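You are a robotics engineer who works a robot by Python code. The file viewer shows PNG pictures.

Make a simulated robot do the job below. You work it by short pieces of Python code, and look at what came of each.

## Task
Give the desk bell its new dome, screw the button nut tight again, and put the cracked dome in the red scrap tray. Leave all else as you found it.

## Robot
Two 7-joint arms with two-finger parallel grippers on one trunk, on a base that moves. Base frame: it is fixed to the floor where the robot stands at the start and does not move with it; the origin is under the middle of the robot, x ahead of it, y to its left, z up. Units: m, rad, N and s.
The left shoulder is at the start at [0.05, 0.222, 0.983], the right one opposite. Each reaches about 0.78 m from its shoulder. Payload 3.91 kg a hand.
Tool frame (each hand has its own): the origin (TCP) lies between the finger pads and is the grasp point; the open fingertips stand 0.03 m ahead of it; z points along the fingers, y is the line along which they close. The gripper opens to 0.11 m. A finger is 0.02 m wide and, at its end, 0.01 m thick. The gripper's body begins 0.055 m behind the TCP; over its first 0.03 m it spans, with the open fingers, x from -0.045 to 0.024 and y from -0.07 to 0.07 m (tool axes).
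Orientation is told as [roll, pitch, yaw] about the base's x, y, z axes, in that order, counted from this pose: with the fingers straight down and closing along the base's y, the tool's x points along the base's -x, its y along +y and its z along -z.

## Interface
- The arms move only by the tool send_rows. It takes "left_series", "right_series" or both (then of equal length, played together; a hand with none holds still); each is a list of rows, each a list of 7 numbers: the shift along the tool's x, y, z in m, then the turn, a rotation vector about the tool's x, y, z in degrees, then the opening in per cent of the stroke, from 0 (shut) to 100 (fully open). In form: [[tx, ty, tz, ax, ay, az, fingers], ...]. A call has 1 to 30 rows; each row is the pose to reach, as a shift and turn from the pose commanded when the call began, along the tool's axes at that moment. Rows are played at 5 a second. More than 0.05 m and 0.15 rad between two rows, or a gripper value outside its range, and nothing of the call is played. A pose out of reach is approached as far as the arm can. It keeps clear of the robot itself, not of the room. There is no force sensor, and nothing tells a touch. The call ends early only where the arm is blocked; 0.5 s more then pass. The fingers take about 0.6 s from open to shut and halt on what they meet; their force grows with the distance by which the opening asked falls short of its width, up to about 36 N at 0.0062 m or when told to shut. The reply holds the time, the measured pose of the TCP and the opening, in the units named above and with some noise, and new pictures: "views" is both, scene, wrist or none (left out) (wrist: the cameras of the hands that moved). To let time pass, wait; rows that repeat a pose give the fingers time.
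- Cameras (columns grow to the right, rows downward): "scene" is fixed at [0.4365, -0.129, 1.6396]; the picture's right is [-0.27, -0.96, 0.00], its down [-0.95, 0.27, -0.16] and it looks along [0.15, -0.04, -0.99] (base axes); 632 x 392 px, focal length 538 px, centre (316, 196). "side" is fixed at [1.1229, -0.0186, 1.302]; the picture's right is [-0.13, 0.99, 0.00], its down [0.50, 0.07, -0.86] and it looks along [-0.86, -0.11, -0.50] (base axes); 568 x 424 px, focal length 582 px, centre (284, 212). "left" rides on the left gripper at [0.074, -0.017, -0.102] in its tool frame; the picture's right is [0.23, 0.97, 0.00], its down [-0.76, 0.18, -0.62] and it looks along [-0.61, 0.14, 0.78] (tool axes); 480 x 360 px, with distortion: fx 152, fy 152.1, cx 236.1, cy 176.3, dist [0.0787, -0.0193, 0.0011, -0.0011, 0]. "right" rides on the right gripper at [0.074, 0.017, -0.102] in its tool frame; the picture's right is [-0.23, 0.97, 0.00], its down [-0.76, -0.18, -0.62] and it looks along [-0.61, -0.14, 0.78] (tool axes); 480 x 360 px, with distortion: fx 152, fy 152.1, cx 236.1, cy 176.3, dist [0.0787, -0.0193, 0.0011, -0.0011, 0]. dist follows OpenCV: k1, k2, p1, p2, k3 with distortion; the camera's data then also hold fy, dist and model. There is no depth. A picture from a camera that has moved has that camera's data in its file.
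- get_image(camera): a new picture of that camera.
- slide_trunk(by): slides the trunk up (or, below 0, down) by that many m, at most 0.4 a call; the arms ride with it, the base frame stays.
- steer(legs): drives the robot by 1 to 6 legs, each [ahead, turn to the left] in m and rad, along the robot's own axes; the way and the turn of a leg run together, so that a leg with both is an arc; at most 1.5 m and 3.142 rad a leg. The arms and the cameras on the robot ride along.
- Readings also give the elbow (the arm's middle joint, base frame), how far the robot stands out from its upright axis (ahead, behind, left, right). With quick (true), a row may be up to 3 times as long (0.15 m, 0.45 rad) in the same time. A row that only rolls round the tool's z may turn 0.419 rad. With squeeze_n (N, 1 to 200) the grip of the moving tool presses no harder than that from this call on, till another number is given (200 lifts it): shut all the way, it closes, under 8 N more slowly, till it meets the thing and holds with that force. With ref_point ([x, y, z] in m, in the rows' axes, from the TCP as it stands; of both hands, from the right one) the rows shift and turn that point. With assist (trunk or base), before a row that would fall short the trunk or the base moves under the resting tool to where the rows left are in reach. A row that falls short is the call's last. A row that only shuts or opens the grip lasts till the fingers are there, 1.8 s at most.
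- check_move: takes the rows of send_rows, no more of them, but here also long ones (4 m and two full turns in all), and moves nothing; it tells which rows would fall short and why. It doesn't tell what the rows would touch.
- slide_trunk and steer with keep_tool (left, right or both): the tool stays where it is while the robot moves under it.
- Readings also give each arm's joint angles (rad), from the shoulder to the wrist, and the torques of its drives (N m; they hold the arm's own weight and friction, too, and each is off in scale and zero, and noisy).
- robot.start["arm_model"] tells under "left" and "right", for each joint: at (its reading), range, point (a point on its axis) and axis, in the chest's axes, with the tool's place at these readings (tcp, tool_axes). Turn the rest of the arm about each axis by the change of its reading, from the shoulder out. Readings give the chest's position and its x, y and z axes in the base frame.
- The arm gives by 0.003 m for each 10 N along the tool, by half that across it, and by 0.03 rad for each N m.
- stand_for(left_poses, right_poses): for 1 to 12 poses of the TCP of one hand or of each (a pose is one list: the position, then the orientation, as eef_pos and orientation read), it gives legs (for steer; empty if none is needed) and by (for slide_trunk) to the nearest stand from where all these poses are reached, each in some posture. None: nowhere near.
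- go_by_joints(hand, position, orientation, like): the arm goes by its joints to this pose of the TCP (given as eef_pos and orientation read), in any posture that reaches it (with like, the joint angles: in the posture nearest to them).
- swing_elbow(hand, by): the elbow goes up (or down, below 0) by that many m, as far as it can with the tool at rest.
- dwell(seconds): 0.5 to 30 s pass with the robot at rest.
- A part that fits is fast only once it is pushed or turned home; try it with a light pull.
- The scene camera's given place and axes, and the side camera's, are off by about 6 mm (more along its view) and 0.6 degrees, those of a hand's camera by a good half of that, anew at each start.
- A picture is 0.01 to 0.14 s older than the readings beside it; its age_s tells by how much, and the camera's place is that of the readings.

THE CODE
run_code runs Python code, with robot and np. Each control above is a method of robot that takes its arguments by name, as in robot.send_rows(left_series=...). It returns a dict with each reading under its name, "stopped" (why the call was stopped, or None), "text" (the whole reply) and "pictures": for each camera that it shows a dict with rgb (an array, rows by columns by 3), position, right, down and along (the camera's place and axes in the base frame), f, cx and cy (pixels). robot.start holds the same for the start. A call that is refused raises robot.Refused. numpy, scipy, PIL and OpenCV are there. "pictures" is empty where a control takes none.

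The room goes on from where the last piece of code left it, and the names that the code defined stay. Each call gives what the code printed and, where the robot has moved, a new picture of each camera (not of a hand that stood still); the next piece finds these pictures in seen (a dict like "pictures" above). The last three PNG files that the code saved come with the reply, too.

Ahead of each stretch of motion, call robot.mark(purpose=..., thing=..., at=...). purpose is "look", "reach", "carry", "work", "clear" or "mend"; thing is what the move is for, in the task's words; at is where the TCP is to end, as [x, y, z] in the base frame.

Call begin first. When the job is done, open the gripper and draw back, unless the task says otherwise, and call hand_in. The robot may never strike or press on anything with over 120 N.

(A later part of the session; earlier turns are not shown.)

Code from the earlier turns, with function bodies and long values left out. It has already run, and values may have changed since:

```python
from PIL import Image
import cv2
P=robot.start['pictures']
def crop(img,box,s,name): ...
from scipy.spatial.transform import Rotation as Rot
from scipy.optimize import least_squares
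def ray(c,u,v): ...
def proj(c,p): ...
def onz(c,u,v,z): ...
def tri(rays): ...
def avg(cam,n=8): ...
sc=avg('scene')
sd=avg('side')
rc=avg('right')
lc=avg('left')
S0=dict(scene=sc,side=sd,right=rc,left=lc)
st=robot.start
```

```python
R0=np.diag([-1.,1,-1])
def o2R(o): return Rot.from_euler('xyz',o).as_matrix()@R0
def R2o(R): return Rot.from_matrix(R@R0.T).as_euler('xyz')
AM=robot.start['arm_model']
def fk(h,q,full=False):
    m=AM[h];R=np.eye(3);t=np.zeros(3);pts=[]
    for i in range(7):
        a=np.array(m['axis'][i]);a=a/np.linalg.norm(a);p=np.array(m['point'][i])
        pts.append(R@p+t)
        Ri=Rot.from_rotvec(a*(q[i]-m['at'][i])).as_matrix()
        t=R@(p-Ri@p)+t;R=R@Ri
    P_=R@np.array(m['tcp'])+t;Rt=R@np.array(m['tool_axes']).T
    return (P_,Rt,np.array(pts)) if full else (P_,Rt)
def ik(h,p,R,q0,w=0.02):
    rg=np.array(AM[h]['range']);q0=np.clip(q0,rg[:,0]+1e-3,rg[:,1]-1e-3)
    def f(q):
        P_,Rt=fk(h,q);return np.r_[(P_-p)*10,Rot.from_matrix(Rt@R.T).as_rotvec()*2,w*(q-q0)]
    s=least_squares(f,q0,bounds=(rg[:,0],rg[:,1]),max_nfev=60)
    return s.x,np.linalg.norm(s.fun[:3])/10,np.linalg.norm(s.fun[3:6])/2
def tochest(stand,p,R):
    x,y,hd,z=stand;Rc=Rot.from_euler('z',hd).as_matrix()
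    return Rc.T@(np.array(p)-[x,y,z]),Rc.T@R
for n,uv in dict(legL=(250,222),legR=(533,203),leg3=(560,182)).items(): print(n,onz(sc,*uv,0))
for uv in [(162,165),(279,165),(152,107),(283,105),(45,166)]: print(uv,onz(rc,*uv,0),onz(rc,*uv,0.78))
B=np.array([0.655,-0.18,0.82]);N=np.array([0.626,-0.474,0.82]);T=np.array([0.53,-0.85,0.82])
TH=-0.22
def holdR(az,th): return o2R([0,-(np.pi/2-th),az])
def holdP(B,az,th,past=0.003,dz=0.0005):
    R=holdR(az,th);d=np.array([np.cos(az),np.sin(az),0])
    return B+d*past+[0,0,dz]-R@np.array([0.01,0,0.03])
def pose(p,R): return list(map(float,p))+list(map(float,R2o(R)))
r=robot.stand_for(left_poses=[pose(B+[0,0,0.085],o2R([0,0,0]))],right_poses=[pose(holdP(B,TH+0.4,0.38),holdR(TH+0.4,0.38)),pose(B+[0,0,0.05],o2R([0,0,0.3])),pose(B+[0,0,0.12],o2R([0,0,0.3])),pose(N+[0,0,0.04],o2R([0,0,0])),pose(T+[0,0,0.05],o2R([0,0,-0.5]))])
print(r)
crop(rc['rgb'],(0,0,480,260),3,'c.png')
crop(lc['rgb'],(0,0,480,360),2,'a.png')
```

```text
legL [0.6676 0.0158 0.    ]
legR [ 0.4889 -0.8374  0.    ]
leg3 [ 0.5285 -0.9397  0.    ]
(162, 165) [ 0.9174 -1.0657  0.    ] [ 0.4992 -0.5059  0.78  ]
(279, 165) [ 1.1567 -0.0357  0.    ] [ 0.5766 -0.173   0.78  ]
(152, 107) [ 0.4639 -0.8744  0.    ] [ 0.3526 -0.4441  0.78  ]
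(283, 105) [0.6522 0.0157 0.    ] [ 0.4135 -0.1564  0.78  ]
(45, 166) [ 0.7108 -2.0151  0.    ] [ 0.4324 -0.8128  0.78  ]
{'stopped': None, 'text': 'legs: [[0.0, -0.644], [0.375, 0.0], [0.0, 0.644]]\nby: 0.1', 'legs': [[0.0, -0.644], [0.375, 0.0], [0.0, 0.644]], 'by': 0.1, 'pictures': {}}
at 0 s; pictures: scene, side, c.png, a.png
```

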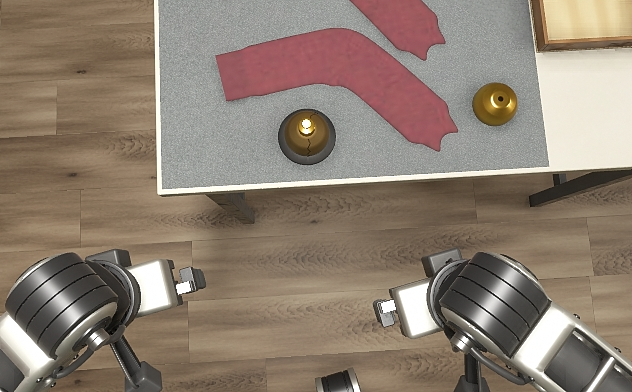

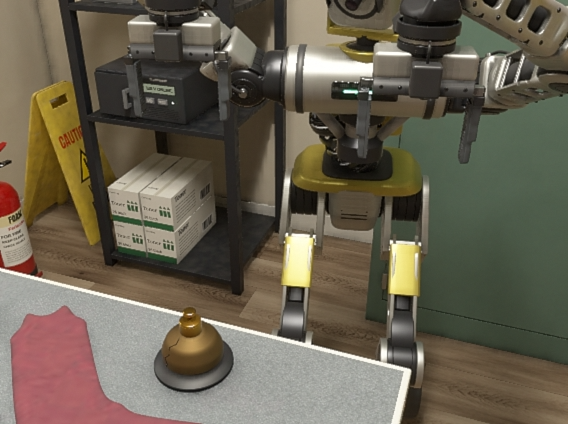

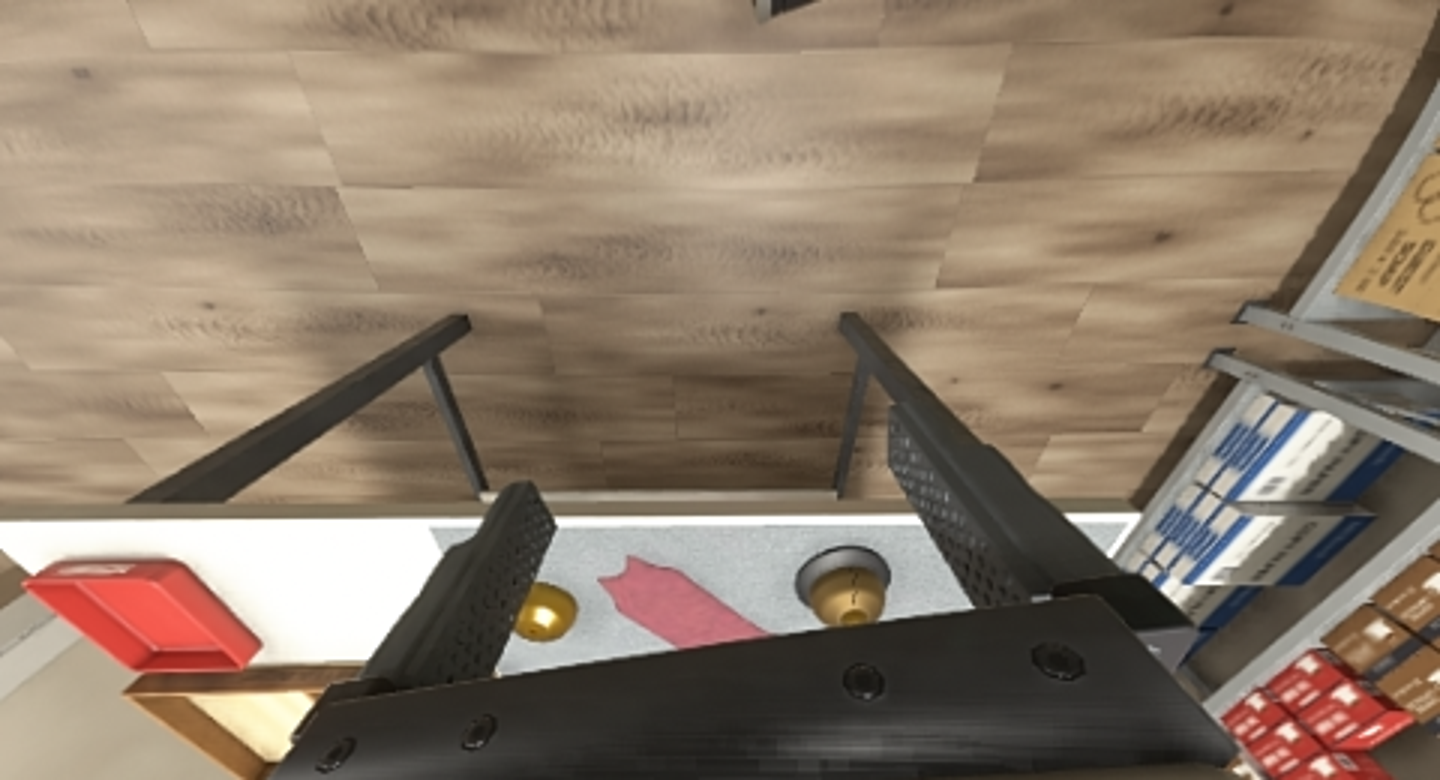

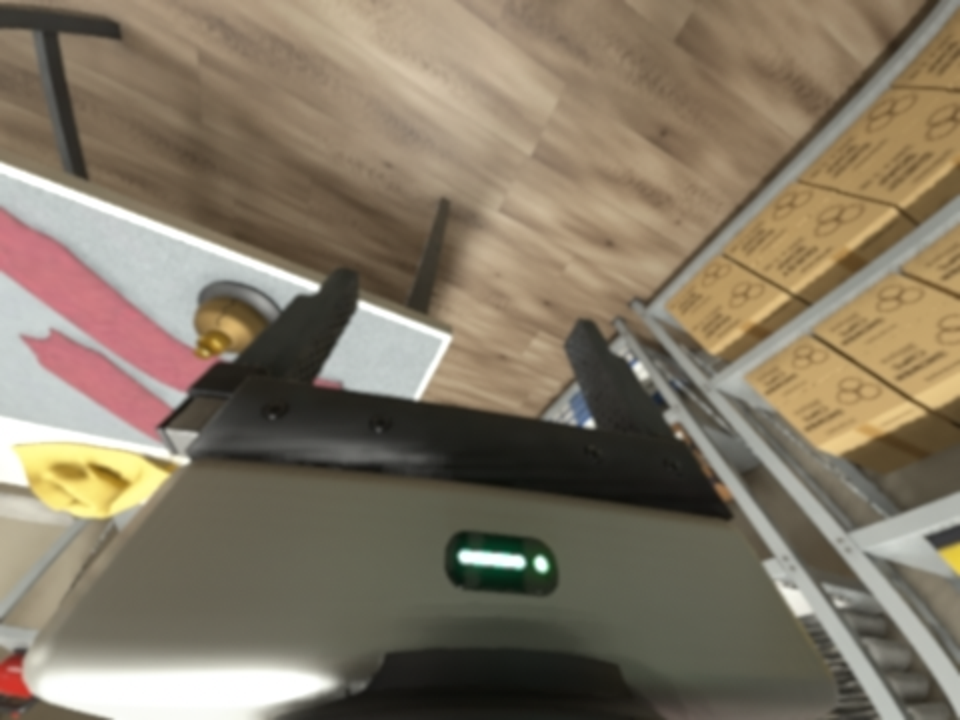

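```python
qL0=np.array(robot.start['left_joint angles']);qR0=np.array(robot.start['right_joint angles'])
def interp(p0,Ra,p1,Rb,n):
    rv=Rot.from_matrix(Ra.T@Rb).as_rotvec()
    return [(p0+(p1-p0)*s,Ra@Rot.from_rotvec(rv*s).as_matrix()) for s in np.linspace(0,1,n+1)[1:]]
def simpath(h,stand,q,wps,n=6,verbose=True):
    p,R=fk(h,q)
    for name,pw,Rw in wps:
        pc,Rc=tochest(stand,pw,Rw);em=0
        for pi,Ri in interp(p,R,pc,Rc,n):
            q,e,er=ik(h,pi,Ri,q);em=max(em,e,er*0.1)
        p,R=pc,Rc
        _,_,pts=fk(h,q,True)
        if verbose: print(f'{h:5s} {name:8s}',np.round(q,2),'err %.4f'%em,'elbow',np.round(pts[3],2),'wrist',np.round(pts[5],2))
    return q
for stand in [(0.23,-0.27,-0.15,1.10),(0.25,-0.25,-0.05,1.10),(0.22,-0.25,-0.25,1.10)]:
    print(stand)
    az=TH+0.45
    simpath('right',stand,qR0,[('hold',holdP(B,az,0.33),holdR(az,0.33)),('dome',B+[0,0,0.05],o2R([0,0,az])),('up',B+[0,0,0.12],o2R([0,0,az])),('tray',T+[0,0,0.05],o2R([0,0,-0.3])),('new',N+[0,0,0.04],o2R([0,0,az]))])
    simpath('left',stand,qL0,[('nut',B+[0,0,0.085],o2R([0,0,0]))]+[('y%.1f'%y,B+[0,0,0.085],o2R([0,0,y])) for y in (-1,-2)])
```

```text
(0.23, -0.27, -0.15, 1.1)
right hold     [-1.15  2.57  0.92  2.35 -2.86  0.68 -1.21] err 0.1789 elbow [ 0.29 -0.37  0.09] wrist [ 0.29 -0.12 -0.05]
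right dome     [-1.15  2.57  1.1   2.12 -1.44  0.67 -2.06] err 0.1789 elbow [ 0.29 -0.37  0.1 ] wrist [ 0.35 -0.11 -0.  ]
right up       [-1.15  2.57  1.25  2.08 -1.35  0.79 -2.08] err 0.1748 elbow [ 0.29 -0.37  0.1 ] wrist [ 0.35 -0.09  0.04]
right tray     [-1.06  1.69  0.87  1.51 -1.5   1.38 -2.97] err 0.0836 elbow [ 0.1  -0.52  0.01] wrist [ 0.38 -0.53 -0.04]
right new      [-1.15  2.57  0.88  1.89 -1.35  1.02 -2.39] err 0.0069 elbow [ 0.29 -0.37  0.09] wrist [ 0.42 -0.15 -0.05]
left  nut      [ 1.54  0.76 -1.55  1.94 -1.59  1.58 -1.81] err 0.0000 elbow [ 0.28  0.41 -0.01] wrist [ 0.41  0.15 -0.  ]
left  y-1.0    [ 1.55  0.76 -1.56  1.94 -1.59  1.57 -2.81] err 0.0000 elbow [ 0.28  0.41 -0.01] wrist [ 0.41  0.15 -0.  ]
left  y-2.0    [ 2.34  0.33 -2.57  2.27 -1.8   0.69 -3.  ] err 0.0402 elbow [0.27 0.31 0.19] wrist [ 0.32  0.13 -0.04]
(0.25, -0.25, -0.05, 1.1)
right hold     [-1.15  2.57  0.88  2.4  -2.86  0.83 -1.14] err 0.1425 elbow [ 0.29 -0.37  0.09] wrist [ 0.27 -0.13 -0.06]
right dome     [-1.15  2.57  1.08  2.11 -1.43  0.75 -1.99] err 0.1345 elbow [ 0.29 -0.37  0.1 ] wrist [ 0.35 -0.11 -0.01]
right up       [-1.15  2.57  1.24  2.07 -1.34  0.9  -2.  ] err 0.1292 elbow [ 0.29 -0.37  0.1 ] wrist [ 0.36 -0.09  0.04]
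right tray     [-1.15  1.42  1.09  1.57 -1.65  1.5  -3.  ] err 0.0450 elbow [ 0.03 -0.52 -0.02] wrist [ 0.31 -0.58 -0.04]
right new      [-1.15  2.33  0.88  2.04 -1.47  1.11 -2.32] err 0.0000 elbow [ 0.25 -0.43  0.08] wrist [ 0.39 -0.2  -0.05]
left  nut      [ 1.55  0.57 -1.56  1.89 -1.59  1.57 -1.76] err 0.0000 elbow [ 0.31  0.36 -0.01] wrist [ 0.4   0.09 -0.  ]
left  y-1.0    [ 1.55  0.57 -1.57  1.89 -1.59  1.57 -2.76] err 0.0000 elbow [ 0.31  0.36 -0.  ] wrist [ 0.4   0.09 -0.  ]
left  y-2.0    [ 2.39  0.1  -2.57  2.23 -1.74  0.49 -3.  ] err 0.0357 elbow [0.26 0.24 0.21] wrist [ 0.31  0.1  -0.04]
(0.22, -0.25, -0.25, 1.1)
right hold     [-1.15  2.57  0.94  2.33 -2.86  0.6  -1.27] err 0.1903 elbow [ 0.29 -0.37  0.09] wrist [ 0.29 -0.12 -0.05]
right dome     [-1.15  2.57  1.11  2.13 -1.44  0.64 -2.14] err 0.1957 elbow [ 0.29 -0.37  0.1 ] wrist [ 0.35 -0.1  -0.  ]
right up       [-1.15  2.57  1.25  2.1  -1.36  0.76 -2.16] err 0.1916 elbow [ 0.29 -0.37  0.1 ] wrist [ 0.35 -0.09  0.04]
right tray     [-1.15  1.94  0.84  1.35 -1.37  1.28 -3.  ] err 0.0996 elbow [ 0.17 -0.49  0.04] wrist [ 0.45 -0.5  -0.04]
right new      [-1.15  2.57  0.9   1.85 -1.33  0.97 -2.53] err 0.0263 elbow [ 0.29 -0.37  0.09] wrist [ 0.43 -0.15 -0.04]
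left  nut      [ 1.54  0.83 -1.55  1.97 -1.59  1.58 -1.75] err 0.0000 elbow [ 0.27  0.43 -0.01] wrist [ 0.4   0.18 -0.  ]
left  y-1.0    [ 1.55  0.83 -1.56  1.97 -1.59  1.57 -2.75] err 0.0000 elbow [ 0.27  0.43 -0.01] wrist [ 0.4   0.18 -0.  ]
left  y-2.0    [ 2.33  0.42 -2.57  2.28 -1.77  0.75 -3.  ] err 0.0391 elbow [0.26 0.33 0.18] wrist [ 0.32  0.15 -0.04]
at 0 s; pictures: none, as the robot has not moved
```

```python
rng=np.random.default_rng(0)
def allik(h,stand,p,R,n=30):
    pc,Rc=tochest(stand,p,R);rg=np.array(AM[h]['range']);out=[]
    for i in range(n):
        q,e,er=ik(h,pc,Rc,rng.uniform(rg[:,0],rg[:,1]),w=0.001)
        if e<1e-3 and er<1e-2:
            mg=np.min(np.minimum(q-rg[:,0],rg[:,1]-q));out.append((mg,q,fk(h,q,True)[2][3]))
    out.sort(key=lambda a:-a[0]);return out
stand=(0.24,-0.27,-0.12,1.10)
az=TH+0.45
for mg,q,el in allik('right',stand,holdP(B,az,0.33),holdR(az,0.33),24): print(round(mg,2),np.round(q,2),np.round(el,2))
```

```text
0.38 [ 0.27 -0.03 -1.23  1.83 -0.74 -1.17  0.98] [ 0.14 -0.2  -0.28]
0.34 [ 0.18 -0.06 -1.15  1.83 -0.78 -1.1   0.9 ] [ 0.11 -0.19 -0.29]
0.27 [ 1.32 -0.13 -2.09  1.83 -0.02 -1.61  2.  ] [ 0.33 -0.17 -0.08]
0.19 [ 0.75  0.04 -1.63  1.83  2.67  1.46 -1.74] [ 0.25 -0.22 -0.22]
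0.05 [-0.25 -0.35 -0.82  1.83  2.25  0.71 -2.69] [-0.01 -0.11 -0.27]
0.04 [-0.26 -0.36 -0.82  1.83 -0.89 -0.69  0.44] [-0.01 -0.1  -0.27]
0.0 [ 1.67 -0.4  -2.35  1.83 -2.82  1.55 -0.7 ] [ 0.32 -0.09  0.01]
0.0 [ 1.68 -0.4  -2.36  1.83  0.32 -1.54  2.44] [ 0.32 -0.09  0.01]
0.0 [ 1.63 -0.36 -2.33  1.83 -2.86  1.56 -0.76] [ 0.32 -0.1   0.  ]
0.0 [-0.31 -0.4  -0.78  1.83 -0.89 -0.64  0.37] [-0.02 -0.09 -0.26]
at 0 s; pictures: none, as the robot has not moved
```

```python
Fz=np.diag([-1.,-1,1])
def tiltR(az,th): return o2R([0,-(np.pi/2-th),az])@Fz   # camera on top, fingers th below horizontal, pointing along az
def tipP(B,az,th,past=0.0,dz=0.0005):   # TCP such that the lower tip corner is at B + past, dz
    R=tiltR(az,th);d=np.array([np.cos(az),np.sin(az),0])
    return B+d*past+[0,0,dz]-R@np.array([-0.01,0,0.03])
th=np.radians(26);td=np.radians(55)
for stand,az in [((0.19,-0.10,-0.2,0.9835),0.55),((0.2,-0.12,-0.2,1.02),0.7),((0.21,-0.13,-0.1,1.02),0.7)]:
    print(stand,az,'bell in chest',tochest(stand,B,R0)[0])
    sol=allik('right',stand,tipP(B,az,th),tiltR(az,th),20)
    for mg,q,el in sol[:6]: print('   ',round(mg,2),np.round(q,2),np.round(el,2))
    simpath('left',stand,qL0,[('nut',B+[0,0,0.082],o2R([0,0,0]))])
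```

```text
(0.19, -0.1, -0.2, 0.9835) 0.55 bell in chest [ 0.4716  0.014  -0.1635]
    0.22 [ 0.58  0.39 -0.7   2.19 -2.65  1.18  0.32] [ 0.22 -0.32 -0.23]
    0.19 [ 0.26 -0.21 -0.29  2.19  0.32 -1.46  2.8 ] [ 0.14 -0.15 -0.27]
    0.19 [ 1.18  0.7  -1.36  2.19 -2.68  0.89  0.95] [ 0.27 -0.4  -0.09]
    0.18 [ 1.19  0.7  -1.38  2.19 -2.68  0.88  0.96] [ 0.27 -0.4  -0.09]
    0.18 [ 0.27 -0.19 -0.3   2.19  0.32 -1.46  2.83] [ 0.15 -0.16 -0.28]
    0.13 [ 0.29 -0.14 -0.32  2.19  0.34 -1.44  2.88] [ 0.15 -0.17 -0.28]
left  nut      [ 1.76  0.21 -1.48  1.35 -1.42  1.74 -1.78] err 0.0000 elbow [0.34 0.27 0.06] wrist [0.47 0.01 0.11]
(0.2, -0.12, -0.2, 1.02) 0.7 bell in chest [ 0.4579  0.0316 -0.2   ]
    0.39 [ 1.59  0.66 -1.94  2.13  0.18 -0.56 -1.7 ] [ 0.3  -0.39 -0.  ]
    0.32 [ 0.39  0.26 -0.57  2.13 -2.54  1.14 -0.04] [ 0.18 -0.29 -0.26]
    0.31 [ 0.78  0.61 -1.04  2.13 -2.55  0.85  0.46] [ 0.24 -0.38 -0.17]
    0.27 [ 0.22 -0.1  -0.32  2.13  0.5  -1.36  2.73] [ 0.13 -0.19 -0.28]
    0.26 [ 0.97  0.68 -1.26  2.13 -2.6   0.75  0.66] [ 0.26 -0.39 -0.13]
    0.26 [ 1.91  0.49 -2.31  2.13 -0.18 -0.56 -1.08] [ 0.31 -0.35  0.08]
left  nut      [ 1.7   0.3  -1.5   1.5  -1.46  1.68 -1.73] err 0.0000 elbow [0.34 0.29 0.04] wrist [0.46 0.03 0.07]
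(0.21, -0.13, -0.1, 1.02) 0.7 bell in chest [ 0.4478 -0.0053 -0.2   ]
    0.27 [ 1.84  0.66 -2.24  2.24 -0.07 -0.67 -1.28] [ 0.29 -0.39  0.05]
    0.27 [ 1.75  0.71 -2.14  2.24  0.01 -0.67 -1.43] [ 0.29 -0.4   0.03]
    0.27 [ 1.29  0.82 -1.64  2.24  0.28 -0.72 -1.98] [ 0.26 -0.43 -0.06]
    0.25 [ 0.51  0.58 -0.78  2.24 -2.62  0.99  0.36] [ 0.19 -0.37 -0.22]
    0.23 [ 0.59  0.64 -0.87  2.24 -2.63  0.94  0.45] [ 0.2  -0.39 -0.2 ]
    0.23 [ 0.6   0.65 -0.88  2.24 -2.63  0.94  0.46] [ 0.2  -0.39 -0.2 ]
left  nut      [ 1.7   0.2  -1.5   1.46 -1.46  1.68 -1.78] err 0.0000 elbow [0.34 0.26 0.04] wrist [ 0.45 -0.01  0.07]
at 0 s; pictures: none, as the robot has not moved
```

```python
stand=(0.2,-0.12,-0.2,0.9835);az=0.6
def seq(az):
    Rh=tiltR(az,th);ph=tipP(B,az,th)
    return [('pre',ph-Rh[:,2]*0.10+[0,0,0.06],Rh),('hold',ph,Rh),('dome',tipP(B,az,td,dz=0.013),tiltR(az,td)),('up',tipP(B,az,td,dz=0.08),tiltR(az,td)),
     ('tray',tipP(T,-0.8,td,dz=0.07),tiltR(-0.8,td)),('trayd',tipP(T,-0.8,td,dz=0.004),tiltR(-0.8,td)),('new',tipP(N,0.0,td),tiltR(0.0,td)),('up',tipP(B,az,td,dz=0.08),tiltR(az,td)),('hold',ph,Rh)]
for q0 in ([0.9,0.6,-1.1,2.15,-2.6,0.9,0.6],[1.5,0.66,-1.8,2.13,0.2,-0.6,-1.8]):
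    s=seq(az);pc,Rc=tochest(stand,s[0][1],s[0][2]);q,e,er=ik('right',pc,Rc,np.array(q0));print(pc,q,e,er)
    simpath('right',stand,q,s,n=8)
```

```text
[ 0.3795 -0.0491 -0.037 ] [ 1.1171  0.8218 -0.8679  2.5049 -2.2334  1.1913  0.7652] 1.4827361992768215e-05 6.769721732876162e-05
right pre      [ 1.12  0.82 -0.87  2.5  -2.23  1.19  0.77] err 0.0000 elbow [ 0.25 -0.43 -0.08] wrist [ 0.26 -0.17  0.05]
right hold     [ 0.92  0.59 -1.1   2.2  -2.63  0.99  0.69] err 0.0000 elbow [ 0.26 -0.37 -0.15] wrist [ 0.32 -0.11 -0.06]
right dome     [ 1.26  0.37 -1.11  1.92 -2.09  1.48  0.59] err 0.0000 elbow [ 0.32 -0.31 -0.08] wrist [ 0.38 -0.05  0.04]
right up       [ 1.4   0.33 -1.03  1.87 -1.97  1.59  0.59] err 0.0000 elbow [ 0.34 -0.3  -0.04] wrist [ 0.38 -0.05  0.1 ]
right tray     [ 1.17  1.42 -0.76  1.29 -1.99  1.38  0.39] err 0.0000 elbow [ 0.11 -0.51 -0.01] wrist [ 0.37 -0.58  0.09]
right trayd    [ 1.    1.48 -0.85  1.34 -1.92  1.16  0.47] err 0.0000 elbow [ 0.09 -0.52 -0.01] wrist [ 0.37 -0.58  0.03]
right new      [ 1.09  1.14 -0.92  2.09 -2.02  1.36  0.66] err 0.0000 elbow [ 0.18 -0.49 -0.05] wrist [ 0.37 -0.29  0.02]
right up       [ 1.43  0.34 -1.05  1.87 -1.95  1.56  0.6 ] err 0.0000 elbow [ 0.33 -0.31 -0.03] wrist [ 0.38 -0.05  0.1 ]
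right hold     [ 0.93  0.6  -1.12  2.2  -2.64  0.99  0.7 ] err 0.0000 elbow [ 0.26 -0.38 -0.15] wrist [ 0.32 -0.11 -0.06]
[ 0.3795 -0.0491 -0.037 ] [ 1.9286  0.9749 -1.7178  2.5052  0.8286 -0.7786 -1.9656] 2.6097793103954636e-05 0.00017320941255340093
right pre      [ 1.93  0.97 -1.72  2.51  0.83 -0.78 -1.97] err 0.0000 elbow [ 0.22 -0.46  0.06] wrist [ 0.26 -0.17  0.05]
right hold     [ 1.55  0.66 -1.77  2.2   0.36 -0.76 -1.82] err 0.0000 elbow [ 0.3  -0.39 -0.01] wrist [ 0.32 -0.11 -0.06]
right dome     [ 1.9   0.44 -1.81  1.92  1.38 -0.91 -2.33] err 0.0000 elbow [ 0.31 -0.33  0.09] wrist [ 0.38 -0.05  0.04]
right up       [ 2.    0.44 -1.71  1.87  1.58 -1.01 -2.44] err 0.0000 elbow [ 0.3  -0.33  0.11] wrist [ 0.38 -0.05  0.1 ]
right tray     [ 2.11  1.45 -1.87  1.29  1.31 -1.26 -2.71] err 0.0000 elbow [ 0.1  -0.52  0.02] wrist [ 0.37 -0.58  0.09]
right trayd    [ 2.    1.5  -1.96  1.34  1.31 -1.08 -2.64] err 0.0000 elbow [ 0.09 -0.52  0.01] wrist [ 0.37 -0.58  0.03]
right new      [ 1.96  1.19 -1.94  2.09  1.27 -1.04 -2.34] err 0.0000 elbow [ 0.17 -0.49  0.04] wrist [ 0.37 -0.29  0.02]
right up       [ 1.99  0.45 -1.7   1.87  1.57 -1.02 -2.44] err 0.0000 elbow [ 0.3  -0.33  0.11] wrist [ 0.38 -0.05  0.1 ]
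right hold     [ 1.49  0.67 -1.7   2.2   0.38 -0.78 -1.89] err 0.0000 elbow [ 0.29 -0.39 -0.02] wrist [ 0.32 -0.11 -0.06]
at 0 s; pictures: none, as the robot has not moved
```

```python
Rh=tiltR(az,np.radians(32));ph=tipP(B,az,th)
ppre=ph+np.array([-0.065*np.cos(az),-0.065*np.sin(az)-0.01,0.125])
pc,Rc=tochest(stand,ppre,Rh)
q,e,er=ik('right',pc,Rc,np.array([1.2,0.8,-0.9,2.3,-2.2,1.2,0.7]));print(ppre,pc,q,e)
pw=pc+[0,0,0.9835]
robot.mark(purpose='reach',thing="the desk bell's base",at=[float(x) for x in ppre])
try:
    r=robot.go_by_joints(hand='right',position=[float(x) for x in pw],orientation=[float(x) for x in R2o(Rc)],like=[float(x) for x in q])
    print(r['text'])
except robot.Refused as ex: print('refused',ex)
```

```text
[ 0.5827 -0.2395  0.9676] [ 0.3988 -0.041  -0.0159] [ 1.2849  0.7334 -0.8942  2.3616 -2.0599  1.2959  0.7236] 3.7209051852389754e-06
t: 4.3
left_eef_pos: [0.4628, 0.0571, 1.0448]
left_orientation: [-0.001, -0.001, -0.001]
left_gripper_width: 0.1101
left_joint angles: [1.986, 0.23, -1.344, 1.173, -1.293, 2.011, -2.089]
left_joint torques: [13.34, 1.52, 4.82, -0.8, -0.08, -0.01, -0.09]
left_elbow: [0.3156, 0.2715, 1.1097]
right_eef_pos: [0.4, -0.0402, 0.9675]
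right_orientation: [-0.002, 1.011, -2.347]
right_gripper_width: 0.1101
right_joint angles: [1.532, 0.836, -1.168, 2.363, -2.025, 1.11, 0.833]
right_joint torques: [8.19, -0.28, 8.22, -1.66, -0.42, -0.83, -0.06]
right_elbow: [0.2646, -0.4287, 0.9861]
trunk travel left (down, up): [-0.225, 0.257]
robot x, y, heading: [-0.0018, -0.0043, 0.001]
stands out: [0.509, 0.293, 0.341, 0.498]
chest position: [0.0022, -0.0001, 0.9839]
chest axes: [[1.0, 0.0, -0.0001], [0.0, 1.0, 0.0], [0.0001, 0.0, 1.0]]
at 4 s; pictures: scene, right, side
```

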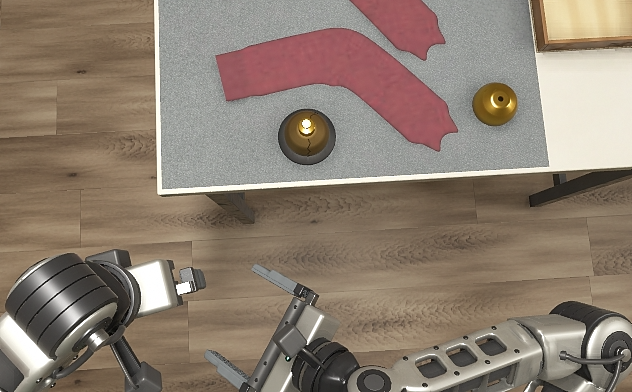

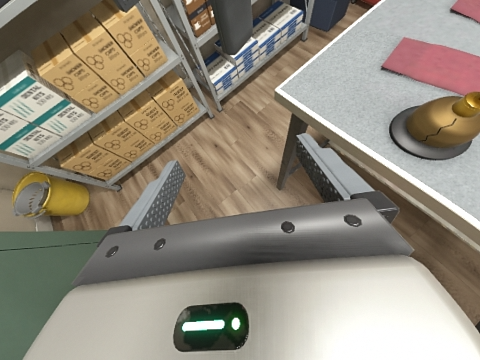

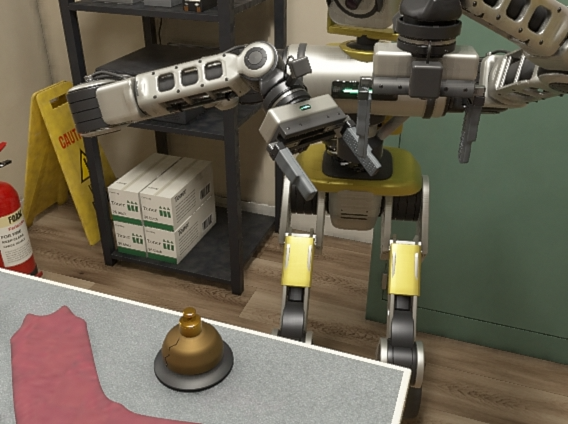

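```python
S1=dict(scene=avg('scene',4),side=avg('side',4),right=avg('right',4));st1=r
def drive_sim(legs):
    x=y=h=0
    for d,t in legs:
        for i in range(200):
            h+=t/400;x+=d/200*np.cos(h);y+=d/200*np.sin(h);h+=t/400
    return x,y,h
legs=[[0.12,-0.96],[0.12,0.76]]
print(drive_sim(legs))
r=robot.steer(legs=legs);print(r['text'])
```

```text
(np.float64(0.20037629868599122), np.float64(-0.1175016586619077), -0.19999999999998885)
t: 9.2
left_eef_pos: [0.665, -0.1539, 1.0458]
left_orientation: [0.0, 0.0, -0.198]
left_gripper_width: 0.1101
left_joint angles: [1.986, 0.23, -1.344, 1.173, -1.295, 2.009, -2.091]
left_joint torques: [13.98, 0.86, 4.63, -0.95, -0.1, 0.01, -0.06]
left_elbow: [0.5661, 0.0859, 1.1105]
right_eef_pos: [0.5837, -0.2366, 0.9675]
right_orientation: [-0.001, 1.011, -2.536]
right_gripper_width: 0.1101
right_joint angles: [1.527, 0.843, -1.162, 2.36, -2.016, 1.1, 0.815]
right_joint torques: [8.3, -0.38, 7.83, -1.57, -0.37, -0.77, -0.09]
right_elbow: [0.3691, -0.5939, 0.9823]
trunk travel left (down, up): [-0.226, 0.256]
robot x, y, heading: [0.2034, -0.1189, -0.197]
stands out: [0.509, 0.293, 0.341, 0.5]
chest position: [0.2013, -0.1173, 0.9834]
chest axes: [[0.9802, -0.1981, 0.0001], [0.1981, 0.9802, 0.0001], [-0.0001, -0.0001, 1.0]]
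at 9 s; pictures: scene, right, left, side
```

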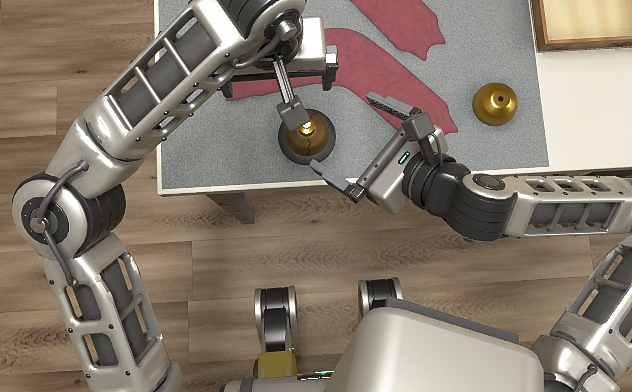

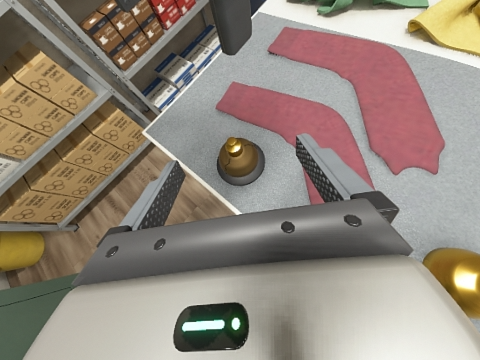

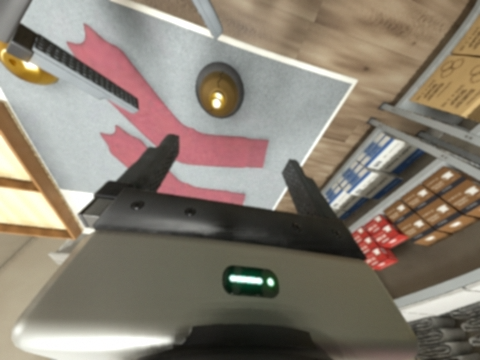

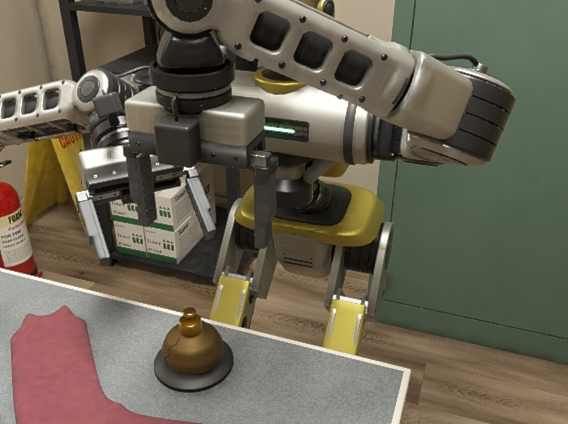

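```python
S2=dict(scene=avg('scene',6),side=avg('side',6),right=avg('right',6),left=avg('left',6));st2=r
from PIL import ImageDraw
def gcrop(c,box,s,name,pts=None,step=10,curves=None):
    img=c['rgb'] if isinstance(c,dict) else c
    im=Image.fromarray(img).crop(box);im=im.resize((im.width*s,im.height*s),Image.BICUBIC)
    d=ImageDraw.Draw(im)
    for u in range((box[0]//step+1)*step,box[2],step):
        x=(u-box[0]+.5)*s;d.line([x,0,x,6],fill='yellow');d.text((x+2,6),str(u),fill='yellow')
    for v in range((box[1]//step+1)*step,box[3],step):
        y=(v-box[1]+.5)*s;d.line([0,y,6,y],fill='yellow');d.text((8,y-5),str(v),fill='yellow')
    if pts is not None:
        for u,v in pts:
            x=(u-box[0]+.5)*s;y=(v-box[1]+.5)*s;d.ellipse([x-2,y-2,x+2,y+2],outline='cyan')
    if curves is not None:
        for cv in curves:
            d.line([((u-box[0]+.5)*s,(v-box[1]+.5)*s) for u,v in cv],fill='cyan')
    if name: im.save(name)
    return im
gcrop(S2['right'],(130,70,330,200),7,'a.png')
gcrop(S2['left'],(160,40,370,180),7,'b.png')
gcrop(S2['side'],(70,170,300,400),5,'c.png')
```

```text
at 9 s; pictures: a.png, b.png, c.png
```

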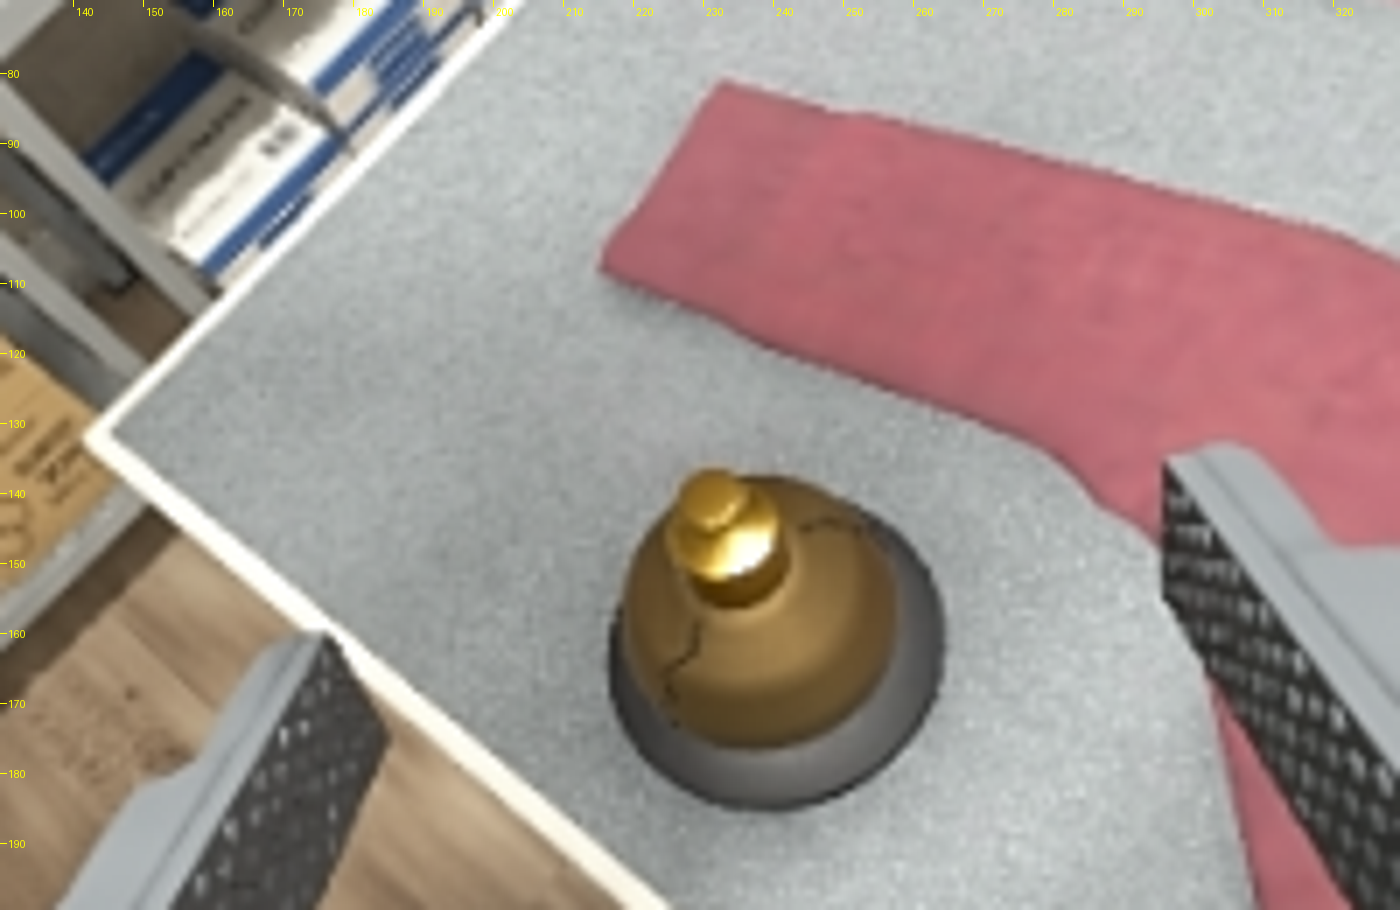

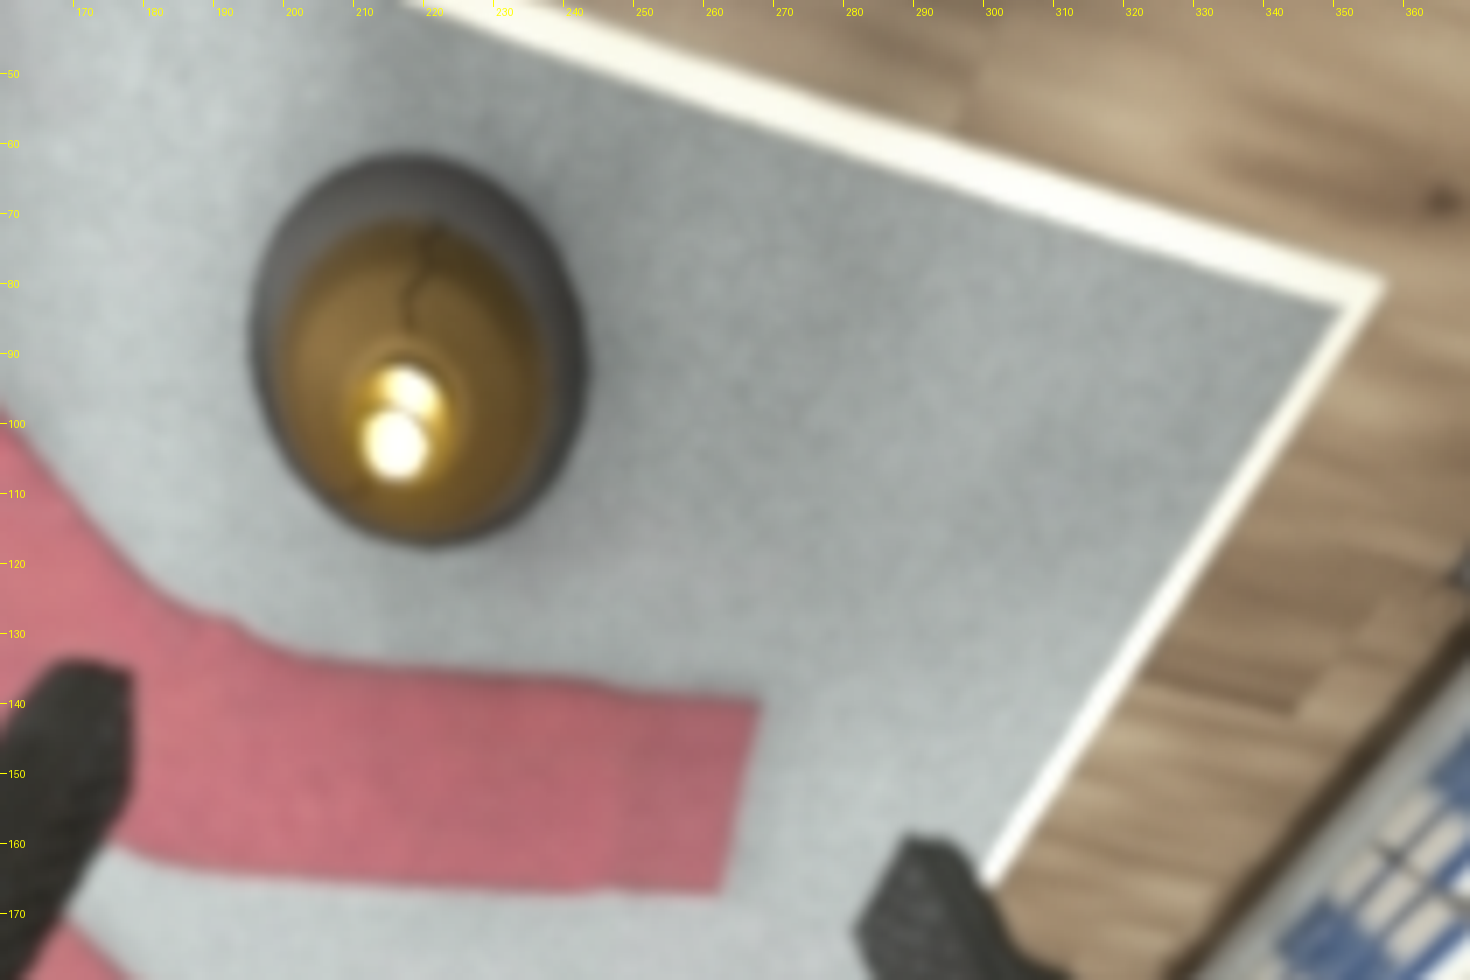

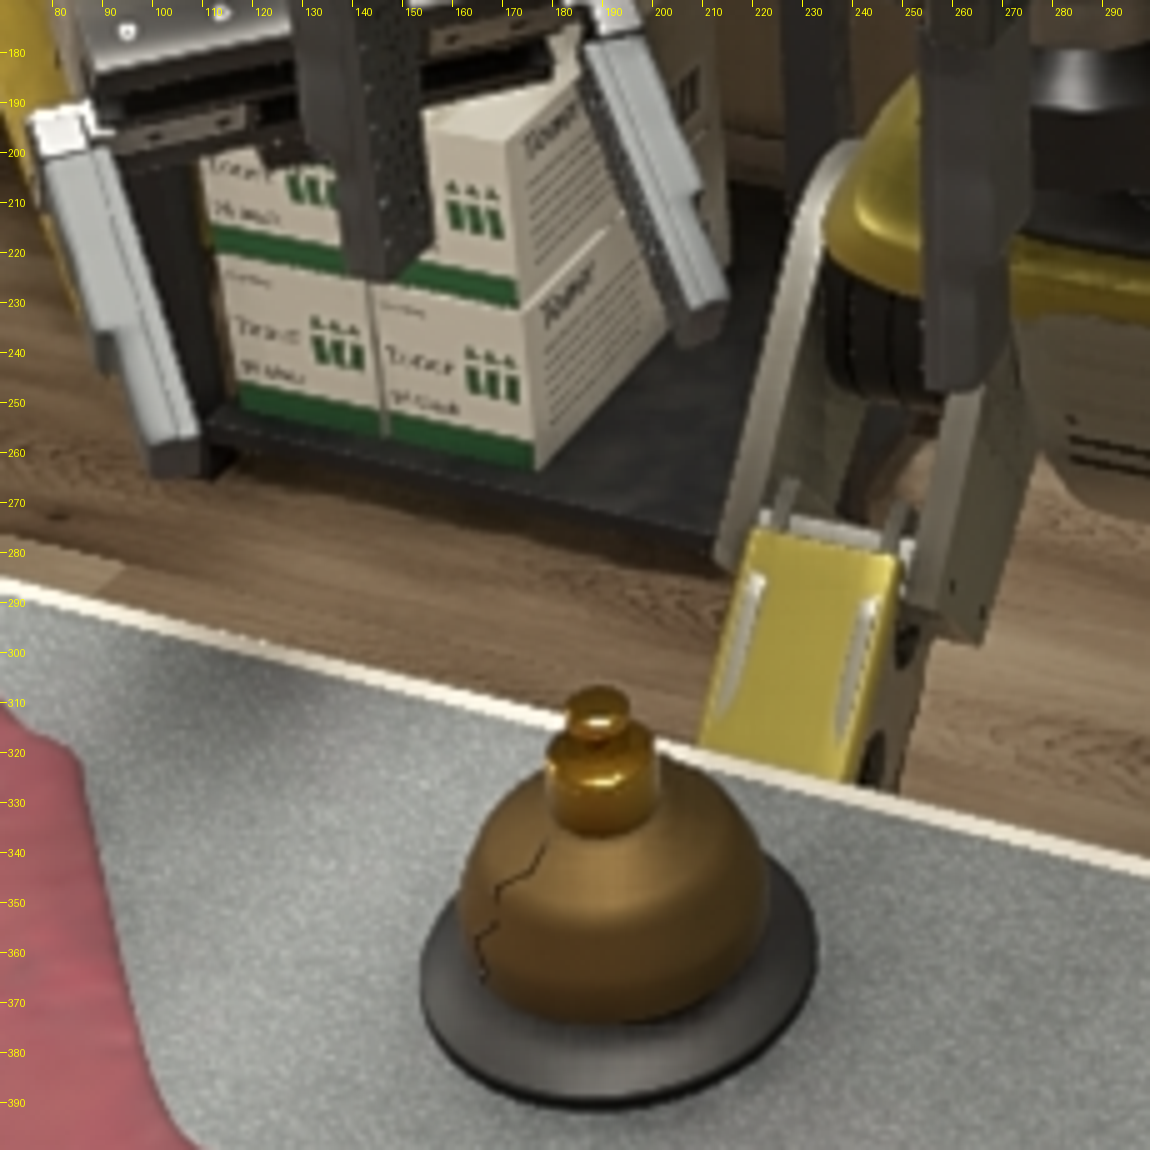

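```python
def sheet(ims,name,cols=3):
    w=max(i.width for i in ims);h=max(i.height for i in ims);rows=(len(ims)+cols-1)//cols
    S=Image.new('RGB',(w*cols,h*rows))
    for k,i in enumerate(ims): S.paste(i,((k%cols)*w,(k//cols)*h))
    S.save(name)
def patch(c,u,v,r=20,s=10): return gcrop(c,(u-r,v-r,u+r,v+r),s,None)
A=[(S0['scene'],165,185),(S0['scene'],225,95),(S0['scene'],220,60),(S0['scene'],450,140),(S0['scene'],435,45),(S0['side'],400,375),(S0['side'],30,320),(S0['side'],65,315),(S2['left'],80,40),(S2['left'],110,130),(S2['right'],395,165),(S2['right'],435,165)]
sheet([patch(*a) for a in A],'a.png',4)
A=[(S1['right'],280,92),(S1['right'],385,65),(S1['right'],402,42),(S1['right'],460,105),(S1['side'],310,180),(S1['side'],375,165),(S1['scene'],260,270),(S1['scene'],215,360),(S2['scene'],375,100),(S2['scene'],318,168),(S0['left'],215,165),(S0['right'],210,185)]
sheet([patch(*a) for a in A],'b.png',4)
gcrop(S0['scene'],(270,100,345,175),12,'c.png')
```

```text
at 9 s; pictures: a.png, b.png, c.png
```

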